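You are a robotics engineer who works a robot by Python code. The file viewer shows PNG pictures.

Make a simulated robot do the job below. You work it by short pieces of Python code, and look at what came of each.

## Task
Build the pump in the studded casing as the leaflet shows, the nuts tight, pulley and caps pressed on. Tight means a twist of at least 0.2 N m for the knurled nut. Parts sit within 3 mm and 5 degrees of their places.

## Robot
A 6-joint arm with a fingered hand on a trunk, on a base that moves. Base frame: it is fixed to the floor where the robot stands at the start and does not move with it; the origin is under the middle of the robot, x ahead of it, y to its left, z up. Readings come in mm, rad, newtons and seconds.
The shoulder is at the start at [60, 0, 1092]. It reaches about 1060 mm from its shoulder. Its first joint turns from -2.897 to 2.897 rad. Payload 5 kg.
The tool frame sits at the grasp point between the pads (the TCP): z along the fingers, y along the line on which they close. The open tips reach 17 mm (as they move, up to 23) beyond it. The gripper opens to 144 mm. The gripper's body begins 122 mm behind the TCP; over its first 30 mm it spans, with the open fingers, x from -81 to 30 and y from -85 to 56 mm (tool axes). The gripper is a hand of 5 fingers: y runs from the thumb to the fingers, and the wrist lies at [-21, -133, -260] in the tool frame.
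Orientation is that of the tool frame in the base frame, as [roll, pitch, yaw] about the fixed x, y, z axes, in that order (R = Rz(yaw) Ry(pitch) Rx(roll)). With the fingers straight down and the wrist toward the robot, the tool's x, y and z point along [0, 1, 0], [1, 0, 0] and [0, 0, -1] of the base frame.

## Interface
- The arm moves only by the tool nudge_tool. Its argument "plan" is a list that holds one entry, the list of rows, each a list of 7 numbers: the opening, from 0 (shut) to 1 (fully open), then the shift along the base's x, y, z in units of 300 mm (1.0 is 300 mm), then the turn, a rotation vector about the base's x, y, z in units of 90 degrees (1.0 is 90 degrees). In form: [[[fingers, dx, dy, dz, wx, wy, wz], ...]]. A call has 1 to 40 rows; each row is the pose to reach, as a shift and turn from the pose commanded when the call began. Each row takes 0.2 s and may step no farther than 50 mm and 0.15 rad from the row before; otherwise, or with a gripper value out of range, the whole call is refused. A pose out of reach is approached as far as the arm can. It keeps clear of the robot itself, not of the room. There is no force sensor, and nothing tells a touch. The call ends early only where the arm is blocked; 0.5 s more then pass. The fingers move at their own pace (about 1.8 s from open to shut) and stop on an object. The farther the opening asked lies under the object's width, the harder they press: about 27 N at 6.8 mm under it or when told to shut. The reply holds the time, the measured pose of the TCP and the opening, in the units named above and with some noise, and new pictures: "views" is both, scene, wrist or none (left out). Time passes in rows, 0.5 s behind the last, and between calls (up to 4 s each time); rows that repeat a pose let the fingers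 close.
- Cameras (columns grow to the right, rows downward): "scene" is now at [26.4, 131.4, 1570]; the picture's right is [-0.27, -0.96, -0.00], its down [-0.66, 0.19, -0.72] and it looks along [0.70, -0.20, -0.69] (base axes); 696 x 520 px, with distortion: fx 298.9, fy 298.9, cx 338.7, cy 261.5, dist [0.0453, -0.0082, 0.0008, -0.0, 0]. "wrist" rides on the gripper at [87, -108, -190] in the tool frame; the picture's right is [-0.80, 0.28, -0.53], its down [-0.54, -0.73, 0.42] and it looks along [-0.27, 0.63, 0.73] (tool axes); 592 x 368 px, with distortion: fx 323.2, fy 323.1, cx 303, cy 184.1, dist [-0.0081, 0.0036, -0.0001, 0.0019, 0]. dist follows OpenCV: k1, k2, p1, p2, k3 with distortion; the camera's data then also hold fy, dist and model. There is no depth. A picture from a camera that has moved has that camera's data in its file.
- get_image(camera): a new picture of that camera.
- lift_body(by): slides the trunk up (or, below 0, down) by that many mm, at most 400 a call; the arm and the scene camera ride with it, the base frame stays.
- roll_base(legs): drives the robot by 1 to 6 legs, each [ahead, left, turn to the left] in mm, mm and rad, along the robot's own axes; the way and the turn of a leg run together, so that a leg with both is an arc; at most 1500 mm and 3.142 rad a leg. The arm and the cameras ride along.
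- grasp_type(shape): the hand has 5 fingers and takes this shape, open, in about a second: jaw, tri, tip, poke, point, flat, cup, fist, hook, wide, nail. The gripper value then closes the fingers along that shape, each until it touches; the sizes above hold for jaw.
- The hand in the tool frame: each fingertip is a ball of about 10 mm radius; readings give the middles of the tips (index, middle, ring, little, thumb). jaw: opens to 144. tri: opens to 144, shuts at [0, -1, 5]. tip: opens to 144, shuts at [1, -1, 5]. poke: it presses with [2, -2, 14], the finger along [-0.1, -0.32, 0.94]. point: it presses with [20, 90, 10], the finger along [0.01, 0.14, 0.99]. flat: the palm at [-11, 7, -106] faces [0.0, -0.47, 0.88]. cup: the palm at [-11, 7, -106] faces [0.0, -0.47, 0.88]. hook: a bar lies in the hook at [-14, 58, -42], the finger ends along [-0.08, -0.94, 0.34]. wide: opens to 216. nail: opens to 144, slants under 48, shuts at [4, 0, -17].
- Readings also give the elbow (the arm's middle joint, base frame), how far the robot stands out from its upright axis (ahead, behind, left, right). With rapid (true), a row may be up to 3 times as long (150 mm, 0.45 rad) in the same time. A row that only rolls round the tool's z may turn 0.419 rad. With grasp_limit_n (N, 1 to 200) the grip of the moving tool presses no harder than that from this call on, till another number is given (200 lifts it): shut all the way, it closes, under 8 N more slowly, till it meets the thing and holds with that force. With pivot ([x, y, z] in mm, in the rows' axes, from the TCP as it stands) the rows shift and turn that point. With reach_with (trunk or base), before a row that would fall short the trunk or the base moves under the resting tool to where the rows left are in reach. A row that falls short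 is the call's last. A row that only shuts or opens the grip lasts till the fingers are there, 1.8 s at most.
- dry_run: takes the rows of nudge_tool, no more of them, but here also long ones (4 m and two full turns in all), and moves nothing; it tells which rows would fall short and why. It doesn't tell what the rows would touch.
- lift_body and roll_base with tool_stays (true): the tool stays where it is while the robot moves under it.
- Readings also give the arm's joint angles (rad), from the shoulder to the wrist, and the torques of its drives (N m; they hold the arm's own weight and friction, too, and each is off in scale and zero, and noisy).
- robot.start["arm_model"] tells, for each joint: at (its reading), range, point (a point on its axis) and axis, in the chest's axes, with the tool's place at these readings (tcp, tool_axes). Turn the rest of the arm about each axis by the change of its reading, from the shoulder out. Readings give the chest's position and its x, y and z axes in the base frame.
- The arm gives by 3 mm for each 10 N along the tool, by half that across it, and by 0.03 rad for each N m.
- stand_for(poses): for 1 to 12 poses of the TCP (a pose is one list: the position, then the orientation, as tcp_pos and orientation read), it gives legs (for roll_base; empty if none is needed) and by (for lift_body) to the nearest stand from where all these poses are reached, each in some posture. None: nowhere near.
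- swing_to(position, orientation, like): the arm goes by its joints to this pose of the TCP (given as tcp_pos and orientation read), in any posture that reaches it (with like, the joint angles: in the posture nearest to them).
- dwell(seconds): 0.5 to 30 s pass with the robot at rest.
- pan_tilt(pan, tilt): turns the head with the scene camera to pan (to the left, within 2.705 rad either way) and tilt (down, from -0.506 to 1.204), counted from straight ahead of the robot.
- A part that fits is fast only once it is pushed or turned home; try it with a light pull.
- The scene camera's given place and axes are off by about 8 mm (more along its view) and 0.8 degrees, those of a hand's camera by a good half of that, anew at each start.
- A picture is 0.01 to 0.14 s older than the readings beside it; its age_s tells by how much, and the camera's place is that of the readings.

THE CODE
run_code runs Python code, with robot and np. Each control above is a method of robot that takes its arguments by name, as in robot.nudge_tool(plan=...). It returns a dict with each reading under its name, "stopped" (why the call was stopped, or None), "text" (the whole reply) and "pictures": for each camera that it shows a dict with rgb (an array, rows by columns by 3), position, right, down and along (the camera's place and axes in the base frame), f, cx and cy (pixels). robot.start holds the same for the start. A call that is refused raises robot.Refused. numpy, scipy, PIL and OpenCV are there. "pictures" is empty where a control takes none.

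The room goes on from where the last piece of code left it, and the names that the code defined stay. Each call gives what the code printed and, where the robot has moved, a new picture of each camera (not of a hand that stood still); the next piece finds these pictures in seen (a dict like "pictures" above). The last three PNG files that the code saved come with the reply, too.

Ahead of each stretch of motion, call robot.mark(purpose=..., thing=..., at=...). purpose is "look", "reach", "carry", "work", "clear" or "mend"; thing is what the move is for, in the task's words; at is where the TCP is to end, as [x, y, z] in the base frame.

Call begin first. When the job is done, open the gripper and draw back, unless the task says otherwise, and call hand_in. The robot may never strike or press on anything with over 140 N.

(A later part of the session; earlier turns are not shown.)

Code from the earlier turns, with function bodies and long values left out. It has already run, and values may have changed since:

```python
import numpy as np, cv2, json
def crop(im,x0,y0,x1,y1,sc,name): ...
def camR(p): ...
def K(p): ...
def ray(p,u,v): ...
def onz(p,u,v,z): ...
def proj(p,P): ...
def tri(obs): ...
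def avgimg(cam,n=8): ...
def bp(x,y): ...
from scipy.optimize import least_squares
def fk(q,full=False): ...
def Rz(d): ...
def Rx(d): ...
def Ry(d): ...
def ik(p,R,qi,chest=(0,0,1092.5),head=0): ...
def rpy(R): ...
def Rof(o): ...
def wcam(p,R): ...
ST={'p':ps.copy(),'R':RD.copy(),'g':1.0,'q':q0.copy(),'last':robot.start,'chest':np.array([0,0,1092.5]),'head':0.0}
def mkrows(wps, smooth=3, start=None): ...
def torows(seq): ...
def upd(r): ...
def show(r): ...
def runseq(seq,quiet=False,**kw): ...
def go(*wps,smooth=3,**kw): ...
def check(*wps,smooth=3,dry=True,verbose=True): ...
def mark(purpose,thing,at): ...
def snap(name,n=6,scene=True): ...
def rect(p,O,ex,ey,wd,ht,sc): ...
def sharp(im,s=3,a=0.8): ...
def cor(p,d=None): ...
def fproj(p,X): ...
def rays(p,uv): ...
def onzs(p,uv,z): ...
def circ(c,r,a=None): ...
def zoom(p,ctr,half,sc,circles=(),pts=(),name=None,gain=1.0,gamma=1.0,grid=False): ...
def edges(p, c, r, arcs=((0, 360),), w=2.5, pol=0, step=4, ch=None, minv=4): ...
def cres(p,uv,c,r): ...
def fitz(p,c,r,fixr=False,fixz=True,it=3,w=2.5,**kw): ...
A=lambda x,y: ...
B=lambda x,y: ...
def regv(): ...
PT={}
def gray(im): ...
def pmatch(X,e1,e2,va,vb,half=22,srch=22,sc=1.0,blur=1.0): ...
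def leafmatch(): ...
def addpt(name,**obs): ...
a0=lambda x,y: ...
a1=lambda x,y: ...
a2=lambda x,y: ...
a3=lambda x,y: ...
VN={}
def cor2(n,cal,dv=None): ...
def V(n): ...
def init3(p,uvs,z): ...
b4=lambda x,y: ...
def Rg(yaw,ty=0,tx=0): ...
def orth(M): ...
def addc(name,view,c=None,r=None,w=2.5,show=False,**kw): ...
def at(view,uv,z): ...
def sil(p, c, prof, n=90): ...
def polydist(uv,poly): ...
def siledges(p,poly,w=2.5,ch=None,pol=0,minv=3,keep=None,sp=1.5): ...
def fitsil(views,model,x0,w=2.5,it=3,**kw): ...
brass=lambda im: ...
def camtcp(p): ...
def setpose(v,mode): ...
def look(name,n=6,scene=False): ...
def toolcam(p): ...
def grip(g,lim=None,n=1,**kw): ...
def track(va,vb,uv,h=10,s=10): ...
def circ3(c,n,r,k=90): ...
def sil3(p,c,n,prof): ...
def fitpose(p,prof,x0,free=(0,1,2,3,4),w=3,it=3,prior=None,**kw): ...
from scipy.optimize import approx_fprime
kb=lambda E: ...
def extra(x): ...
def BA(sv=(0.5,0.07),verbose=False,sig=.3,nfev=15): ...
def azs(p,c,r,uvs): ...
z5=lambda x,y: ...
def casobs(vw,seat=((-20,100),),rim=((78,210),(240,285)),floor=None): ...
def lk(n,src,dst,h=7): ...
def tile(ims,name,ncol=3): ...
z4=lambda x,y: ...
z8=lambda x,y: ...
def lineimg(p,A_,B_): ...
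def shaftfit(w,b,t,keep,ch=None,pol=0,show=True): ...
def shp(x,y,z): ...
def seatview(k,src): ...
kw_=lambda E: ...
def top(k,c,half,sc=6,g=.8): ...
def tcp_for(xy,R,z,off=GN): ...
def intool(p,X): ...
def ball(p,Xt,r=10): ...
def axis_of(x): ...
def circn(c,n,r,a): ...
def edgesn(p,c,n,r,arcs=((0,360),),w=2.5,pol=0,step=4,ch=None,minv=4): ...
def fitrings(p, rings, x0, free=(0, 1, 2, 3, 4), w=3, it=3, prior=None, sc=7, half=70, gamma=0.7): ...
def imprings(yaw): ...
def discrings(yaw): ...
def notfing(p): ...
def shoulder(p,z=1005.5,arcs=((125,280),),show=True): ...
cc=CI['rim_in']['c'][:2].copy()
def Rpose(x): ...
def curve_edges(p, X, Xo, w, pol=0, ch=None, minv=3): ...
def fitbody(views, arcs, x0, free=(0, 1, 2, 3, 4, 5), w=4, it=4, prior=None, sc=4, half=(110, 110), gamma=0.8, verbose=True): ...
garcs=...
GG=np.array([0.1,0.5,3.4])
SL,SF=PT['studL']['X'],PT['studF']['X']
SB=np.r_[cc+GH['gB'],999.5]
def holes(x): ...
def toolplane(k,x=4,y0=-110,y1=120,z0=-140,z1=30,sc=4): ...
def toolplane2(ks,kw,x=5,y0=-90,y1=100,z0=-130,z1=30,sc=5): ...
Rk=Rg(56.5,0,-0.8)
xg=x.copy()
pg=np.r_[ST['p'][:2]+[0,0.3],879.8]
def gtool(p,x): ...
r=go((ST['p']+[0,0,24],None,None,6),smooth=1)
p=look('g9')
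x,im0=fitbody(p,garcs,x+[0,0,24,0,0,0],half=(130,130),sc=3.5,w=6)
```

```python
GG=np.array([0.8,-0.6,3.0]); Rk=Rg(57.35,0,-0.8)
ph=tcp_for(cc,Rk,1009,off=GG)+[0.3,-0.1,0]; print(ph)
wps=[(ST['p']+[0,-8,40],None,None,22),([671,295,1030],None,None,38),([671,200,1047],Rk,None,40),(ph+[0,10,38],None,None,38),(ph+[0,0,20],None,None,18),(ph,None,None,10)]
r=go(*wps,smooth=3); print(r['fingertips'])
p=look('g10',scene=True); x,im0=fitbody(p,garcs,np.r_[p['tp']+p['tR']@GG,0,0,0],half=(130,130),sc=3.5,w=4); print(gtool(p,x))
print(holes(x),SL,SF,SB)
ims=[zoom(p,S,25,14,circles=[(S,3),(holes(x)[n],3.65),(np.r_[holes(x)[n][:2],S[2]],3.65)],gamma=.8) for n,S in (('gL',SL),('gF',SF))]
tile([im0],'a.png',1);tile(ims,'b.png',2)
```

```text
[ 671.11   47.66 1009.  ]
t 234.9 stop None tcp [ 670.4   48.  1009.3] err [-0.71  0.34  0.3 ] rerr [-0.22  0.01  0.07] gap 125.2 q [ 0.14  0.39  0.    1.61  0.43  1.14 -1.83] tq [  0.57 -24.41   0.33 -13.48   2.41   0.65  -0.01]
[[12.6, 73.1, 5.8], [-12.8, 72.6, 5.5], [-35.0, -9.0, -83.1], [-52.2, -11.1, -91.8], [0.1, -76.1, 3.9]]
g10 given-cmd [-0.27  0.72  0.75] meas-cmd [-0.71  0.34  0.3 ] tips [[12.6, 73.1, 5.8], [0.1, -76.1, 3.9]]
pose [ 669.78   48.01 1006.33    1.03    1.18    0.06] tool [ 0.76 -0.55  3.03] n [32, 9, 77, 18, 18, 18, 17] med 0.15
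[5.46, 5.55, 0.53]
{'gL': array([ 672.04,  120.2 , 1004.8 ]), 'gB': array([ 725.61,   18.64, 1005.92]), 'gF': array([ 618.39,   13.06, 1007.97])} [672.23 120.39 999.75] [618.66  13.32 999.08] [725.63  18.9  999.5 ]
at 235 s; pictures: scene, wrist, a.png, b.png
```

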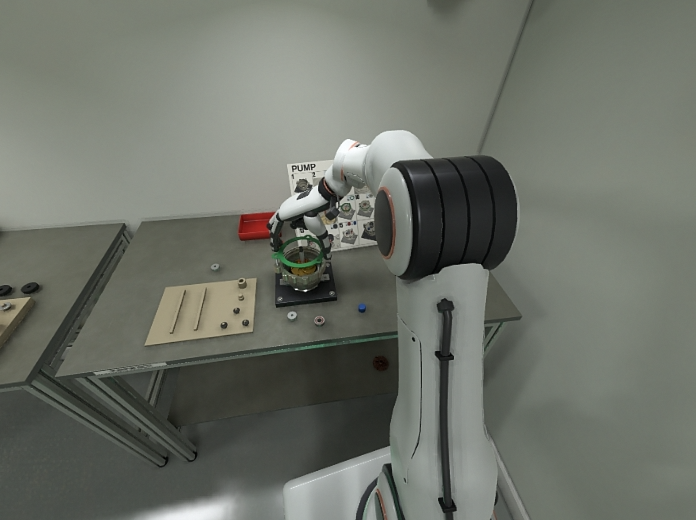

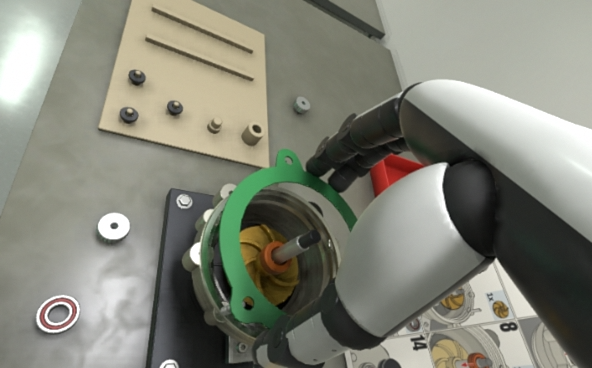

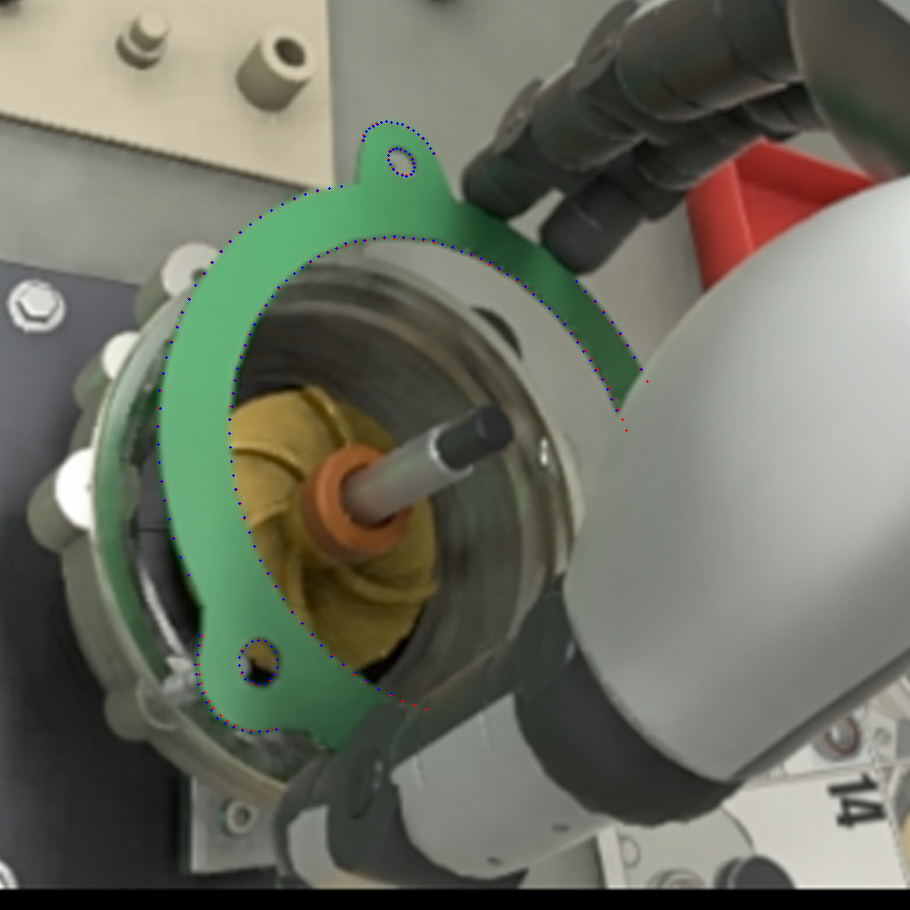

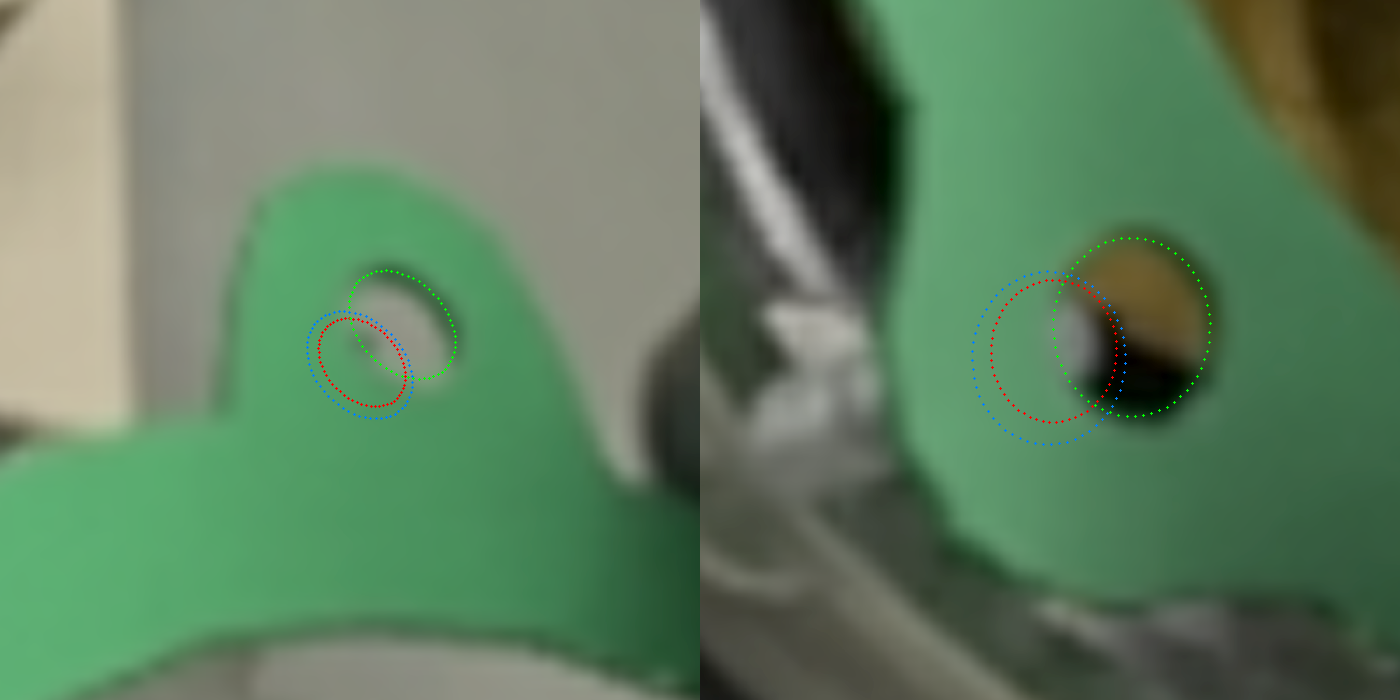

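```python
def addlm(k,src,names):
    for n in names:
        if src in PT[n]['obs']: lk(n,src,k)
    print()
def studfit(k,n,S):
    w=V(k);E=siledges(w,sil(w,S[:2],[(3,S[2]-24),(3,S[2]-.8),(2.2,S[2])]),w=2,sp=.8)
    a,b=fproj(w,S-[0,0,20]),fproj(w,S);t=(E-a)@(b-a)/((b-a)@(b-a));E=E[t>0]
    fn=lambda y:polydist(E,sil(w,y,[(3,S[2]-26),(3,S[2]-.8),(2.2,S[2])]))
    s=least_squares(fn,S[:2],loss='cauchy',f_scale=.3,jac=lambda y:approx_fprime(y,fn,1e-3));print(k,n,s.x-S[:2],len(E),round(np.median(abs(s.fun)),2));return s.x
src='w:sh12'
print([n for n in PT if src in PT[n]['obs']], PT['boltFL']['obs'].keys())
addlm('w:g5',src,['studL','studF','boltFL','boardc','nutM','peg','w1p'])
for n in ['nutM','bearing','boardc','peg','w1p']:
    if 'w:g5' not in PT[n]['obs']: PT[n+'_g']=dict(X=PT[n]['X'].copy(),obs={'w:g5':fproj(V('w:g5'),PT[n]['X'])})
casobs('w:g5',seat=None,rim=((100,210),(240,285)))
addlm('w:g10','w:g5',[n for n in PT if 'w:g5' in PT[n]['obs'] and 'stud' not in n])
a=fproj(V('w:g5'),PT['studL']['X']);print(PT['studL']['obs'].get('w:g5'),a,PT['studF']['obs'].get('w:g5'),fproj(V('w:g5'),PT['studF']['X']))
```

```text
['boltFL', 'studL', 'red', 'boardc', 'studF'] dict_keys(['s:0', 'w:cas1', 'w:bush27', 'w:bush29', 'w:bush30', 'w:sh4', 'w:sh5', 'w:sh6', 'w:sh8', 'w:sh7', 'w:sh9', 'w:sh10', 'w:sh12'])
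studL [  4. -13.]; studF [-0.4 -3.4]; boltFL [-6.1  5.1]; boardc [ 3.6 -8. ]; 
rim_in w:g5 [670.    48.76 961.99] 53.16 52 0.12
nutM_g [-0.5 -0.3]; bearing_g [-0.8 -0. ]; boardc_g [0.  0.7]; peg_g [-0.3  0.1]; w1p_g [-0.5 -0.1]; 
None [284.38 163.84] [242.14 301.81] [242.41 305.67]
at 235 s; pictures: none, as the robot has not moved
```

```python
PT['studF']['obs'].pop('w:g5',None)
w=V('w:g5')
for n in ['studL','studF']:
    S=PT[n]['X'];y=studfit('w:g5',n,S);PT[n]['obs']['w:g5']=fproj(w,np.r_[y,S[2]])
PT['boltFL_g']=dict(X=PT['boltFL']['X'].copy(),obs={'w:g5':fproj(w,PT['boltFL']['X'])}); lk('boltFL_g','w:g5','w:g10')
addc('rim_in','w:g10',pol=1,arcs=((0,60),),step=3,w=2) if False else None
BA(verbose=['rim_in']); print(VN['w:g5'],VN['w:g10'])
p=V('w:g10');SL,SF=PT['studL']['X'],PT['studF']['X']
for tx,ty,dz in ((1.03,1.18,3.0),(0.8,0.3,3.7),(0.8,0.3,3.0)):
    x,im0=fitbody(p,garcs,np.r_[(p['tp']+p['tR']@np.array([.8,-.6,dz])),tx,ty,0],free=(0,1,5),half=(130,130),sc=3.5,w=3)
    h=holes(x);print('  L',h['gL']-SL,'F',h['gF']-SF,'B',h['gB']-SB)
ims=[zoom(p,S,20,16,circles=[(S,2.2),(S-[0,0,.8],3)],gamma=.8) for S in (SL,SF)]+[zoom(V('w:g5'),S,20,16,circles=[(S,2.2),(S-[0,0,.8],3)],gamma=.8) for S in (SL,SF)]
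tile(ims,'a.png',2)
```

```text
w:g5 studL [-0.19 -0.04] 46 0.43
w:g5 studF [-0.33  0.29] 48 0.18
boltFL_g [-0.3 -0.2]; cost 455.1 4105 w [-4.33  4.52 -6.5   0.37 -0.17 -0.07] [0.35 0.32 0.47 0.04 0.04 0.04] cam in tool [  90.52 -116.91 -189.78] 
s [ 5.83 -5.27 16.35  0.13 -0.4  -0.19]
rim_in [669.78  48.4  962.07] 53.25 [0.26 0.24 0.58 0.06] [0.13, 0.09, 0.1, 0.08, 0.12, 0.09, 0.13, 0.1, 0.11, 0.12, 0.1, 0.12, 0.13]
[ 0.11 -0.03 -0.41  0.05  0.03 -0.01] [ 0.09  0.27 -0.15 -0.   -0.02  0.02]
pose [ 669.88   47.7  1006.36    1.03    1.18    0.05] tool [ 0.52 -0.76  3.  ] n [32, 9, 77, 18, 18, 18, 17] med 0.15
  L [-0.07 -0.53  5.1 ] F [-0.14 -0.59  8.98] B [ 0.07 -0.57  6.46]
pose [ 670.19   47.87 1005.66    0.8     0.3     0.33] tool [ 0.35 -0.45  3.7 ] n [32, 9, 77, 18, 18, 18, 17] med 0.24
  L [-0.09 -0.34  5.52] F [ 0.34 -0.68  7.53] B [ 0.52 -0.13  5.53]
pose [ 669.91   47.62 1006.36    0.8     0.3     0.13] tool [ 0.45 -0.81  3.  ] n [32, 9, 77, 18, 18, 18, 17] med 0.34
  L [-0.13 -0.6   6.22] F [-0.07 -0.76  8.23] B [ 0.14 -0.58  6.23]
at 235 s; pictures: a.png
```

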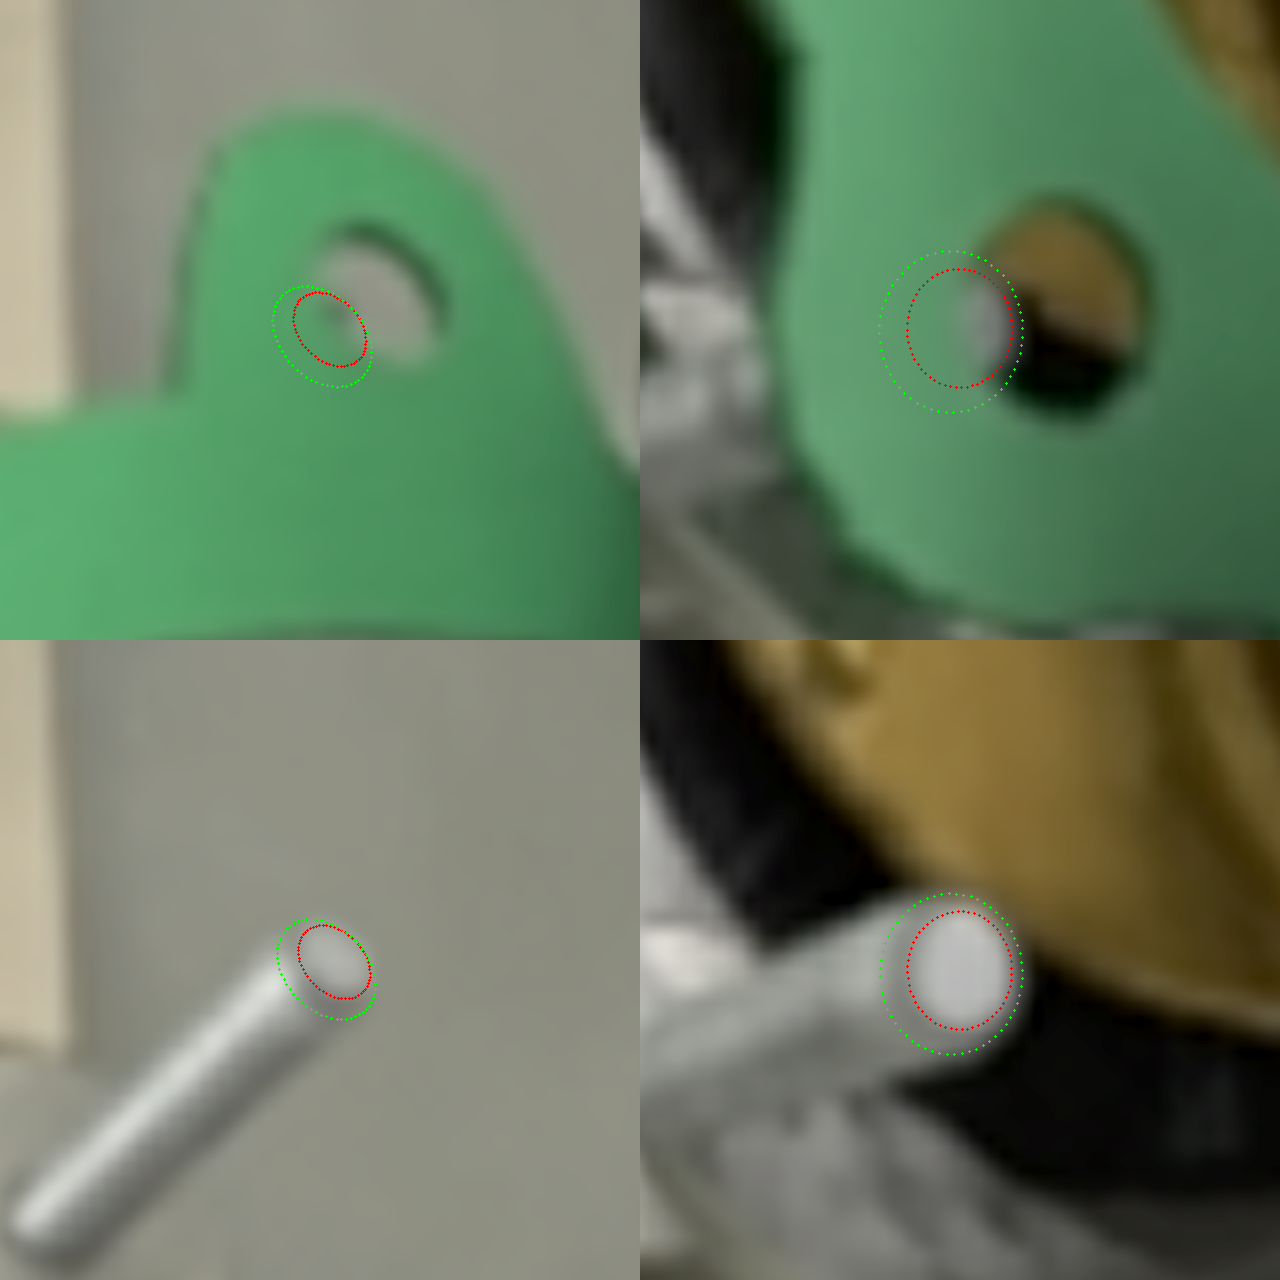

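```python
p1=ST['p']+[0,0.5,-3]
r=go((p1,None,None,3),(p1+[0,0,-11],None,None,3),smooth=1); print(r['fingertips'])
p=look('g11'); x,im0=fitbody(p,garcs,np.r_[p['tp']+p['tR']@GG,0.8,0.8,0],half=(130,130),sc=3.5,w=4); print(gtool(p,x))
tile([im0],'a.png',1)
```

```text
t 236.6 stop None tcp [671.9  48.1 994. ] err [ 0.79 -0.06 -1.  ] rerr [-0.13 -0.05  0.07] gap 125.5 q [ 0.14  0.4   0.    1.63  0.45  1.11 -1.85] tq [  0.11 -24.95   0.1  -13.16   2.22   0.69   0.03]
[[12.8, 72.9, 6.8], [-12.8, 72.6, 5.5], [-35.0, -9.0, -83.1], [-52.2, -11.1, -91.8], [0.1, -76.1, 3.9]]
g11 given-cmd [-0.89 -0.78  0.44] meas-cmd [ 0.79 -0.06 -1.  ] tips [[12.8, 72.9, 6.8], [0.1, -76.1, 3.9]]
pose [669.75  47.46 992.22   2.31   0.07  -0.39] tool [ 0.98 -1.18  2.45] n [32, 9, 78, 14, 14, 18, 17] med 0.23
[4.42, 5.14, 0.09]
at 237 s; pictures: scene, wrist, a.png
```

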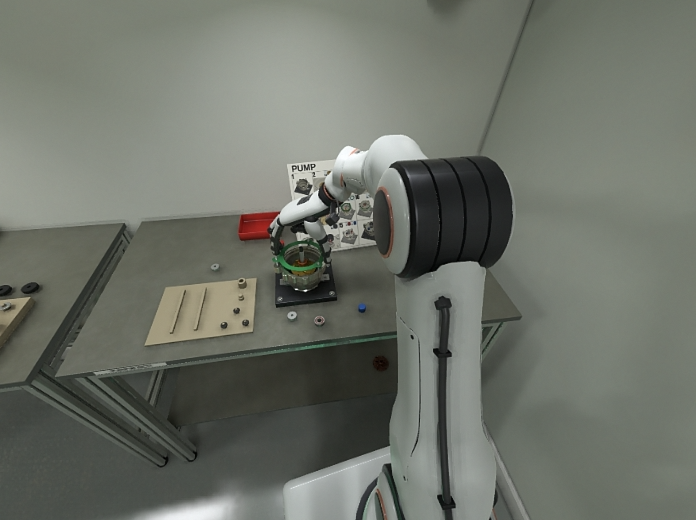

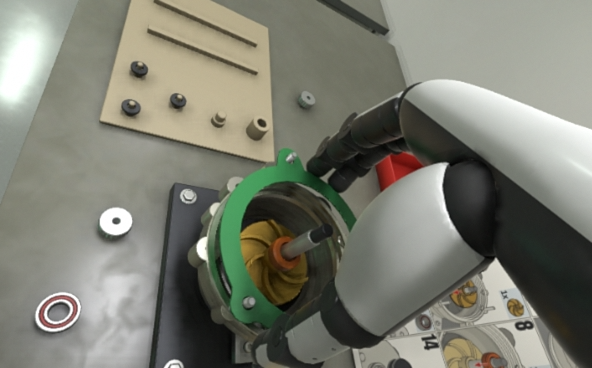

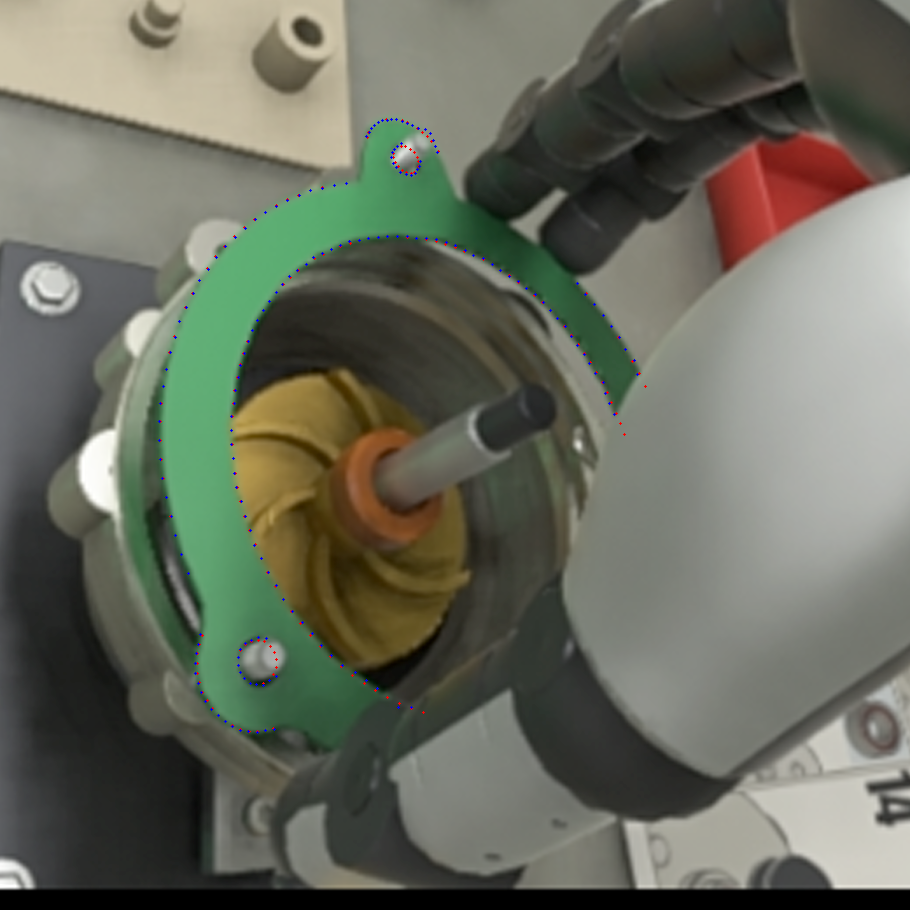

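```python
r=go((ST['p']+[0,0,-12],None,None,4),smooth=1)
mark('clear','gasket',ST['p']+[0,0,60])
r=grip(1.0,n=1)
r=go((ST['p']+[0,0,62],None,None,25),smooth=2)
p=look('g12',scene=True); x,im0=fitbody(p,garcs,np.r_[cc,971,0,0,0],half=(110,110),sc=4,w=4); print(holes(x))
tile([im0,zoom(V('s:g12'),np.r_[cc,965],35,13,gamma=.7)],'a.png',2)
```

```text
t 237.5 stop None tcp [670.8  47.9 982.9] err [-0.31 -0.26 -0.1 ] rerr [-0.22  0.01  0.13] gap 125.7 q [ 0.14  0.41  0.    1.65  0.47  1.09 -1.86] tq [  0.58 -24.34   0.31 -12.73   2.27   0.78  -0.03]
t 242.7 stop None tcp [670.9  48.  982.9] err [-0.21 -0.16 -0.1 ] rerr [-0.22  0.01  0.13] gap 137.3 q [ 0.14  0.41  0.    1.65  0.47  1.09 -1.86] tq [  0.48 -24.59   0.21 -13.09   2.2    0.87   0.01]
t 244.0 stop None tcp [ 670.    47.5 1045. ] err [-1.11 -0.66  0.  ] rerr [-0.22  0.01  0.01] gap 137.3 q [ 0.14  0.36  0.    1.57  0.37  1.21 -1.79] tq [  0.2  -23.79   0.16 -13.61   2.25   0.76   0.02]
g12 given-cmd [-1.43 -0.23  1.21] meas-cmd [-1.11 -0.66  0.  ] tips [[12.5, 80.5, 5.0], [-0.1, -83.7, 2.5]]
pose [669.4   48.02 971.9    0.19  -0.17  -0.12] tool [ 0.85 -1.1  73.46] n [32, 10, 80, 15, 14, 15, 17] med 0.22
{'gL': array([671.9 , 120.23, 972.11]), 'gB': array([725.14,  18.49, 971.62]), 'gF': array([617.88,  13.22, 971.96])}
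at 245 s; pictures: scene, wrist, a.png
```

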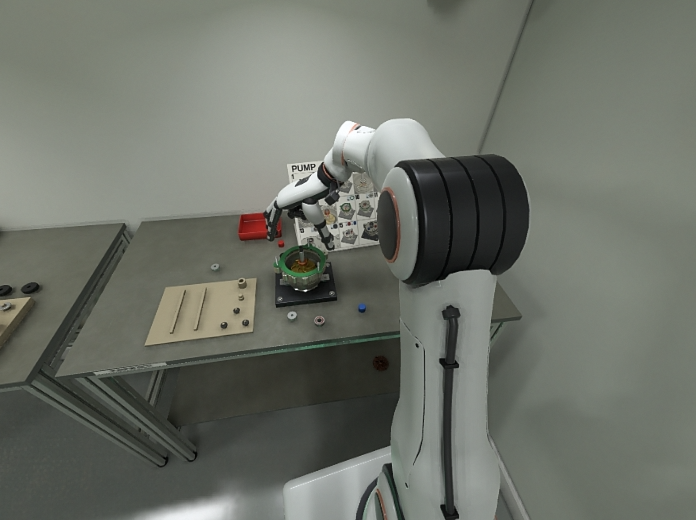

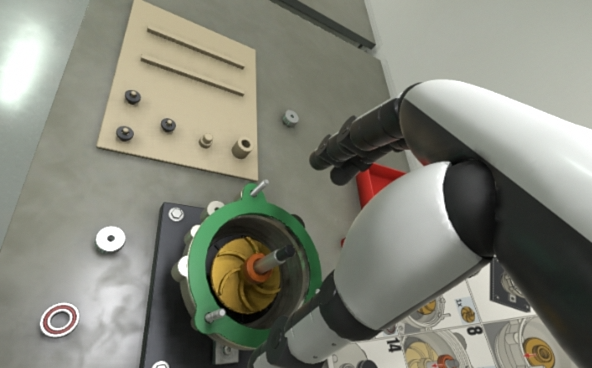

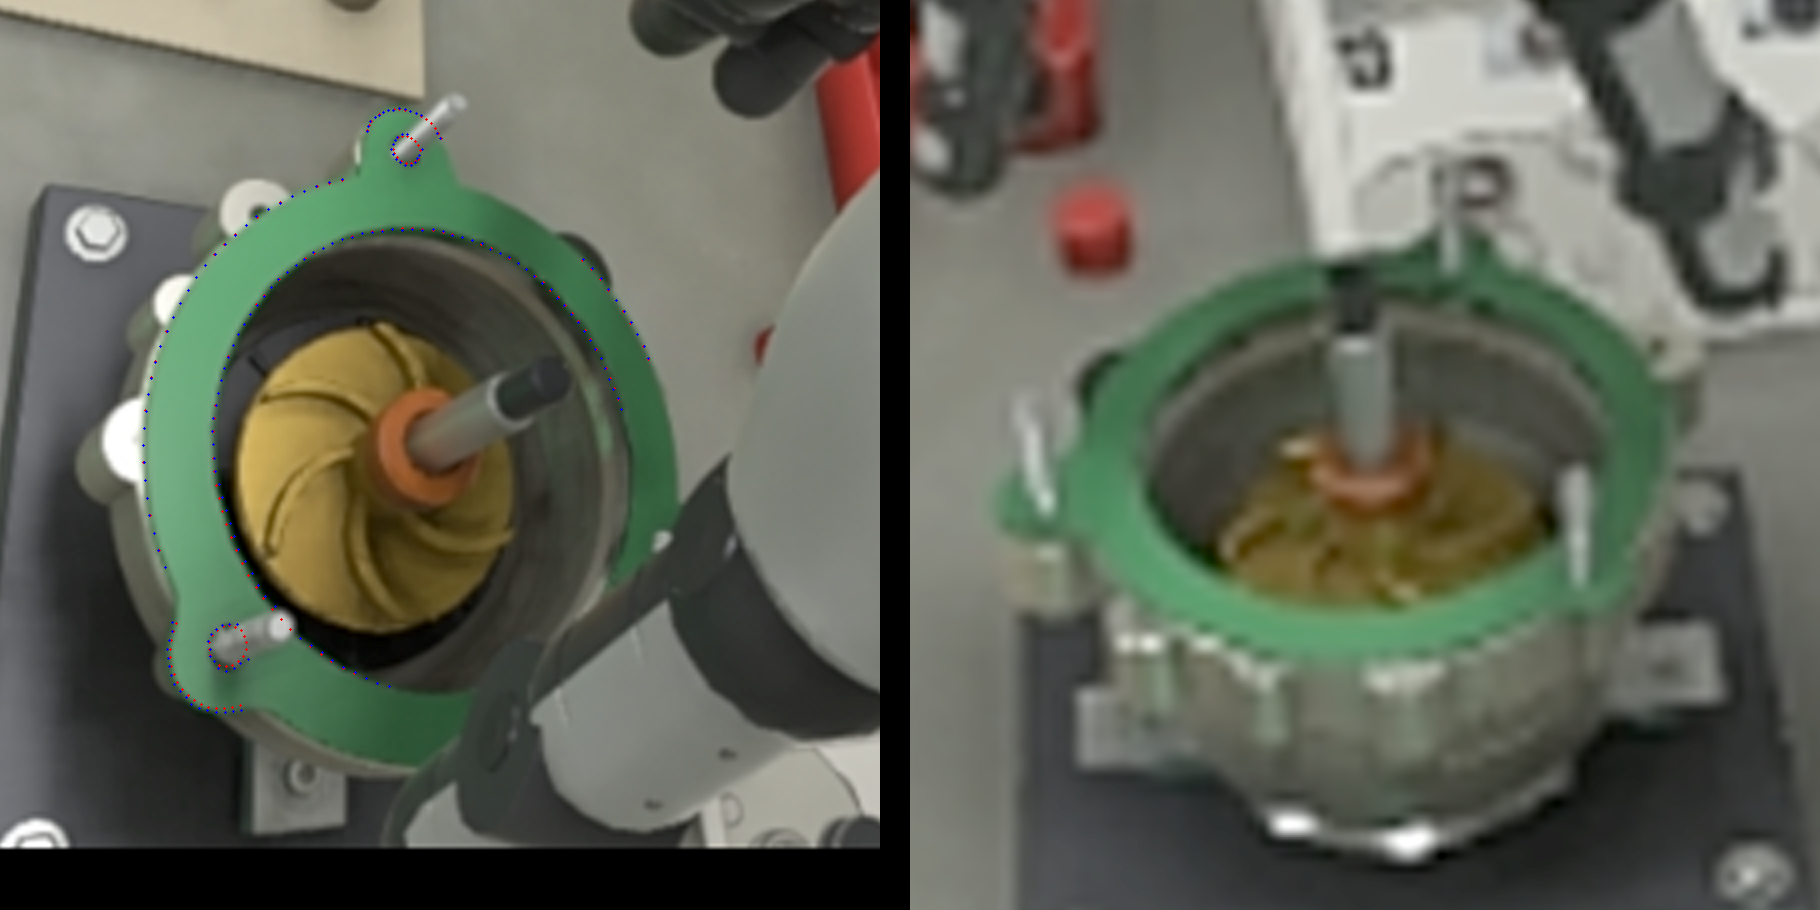

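```python
cv0=np.array([652,-301,868.])
ims=[]
for k in ['w:d1','w:d3','s:d1','w:0','s:0','w:i1']:
    im=top(k,cv0,100,3.1,g=.8).copy();cv2.putText(im,k,(5,20),0,.7,(255,0,0),2);ims.append(im)
tile(ims,'a.png',3)
tile([zoom(V('w:d1'),(215,52),(80,56),10,gamma=.7,grid=True)],'b.png',1)
tile([zoom(V('w:d2'),(235,35),(80,40),10,gamma=.7,grid=True),zoom(V('s:d1'),(410,267),(26,20),20,gamma=.7,grid=True)],'c.png',1)
```

```text
at 245 s; pictures: a.png, b.png, c.png
```

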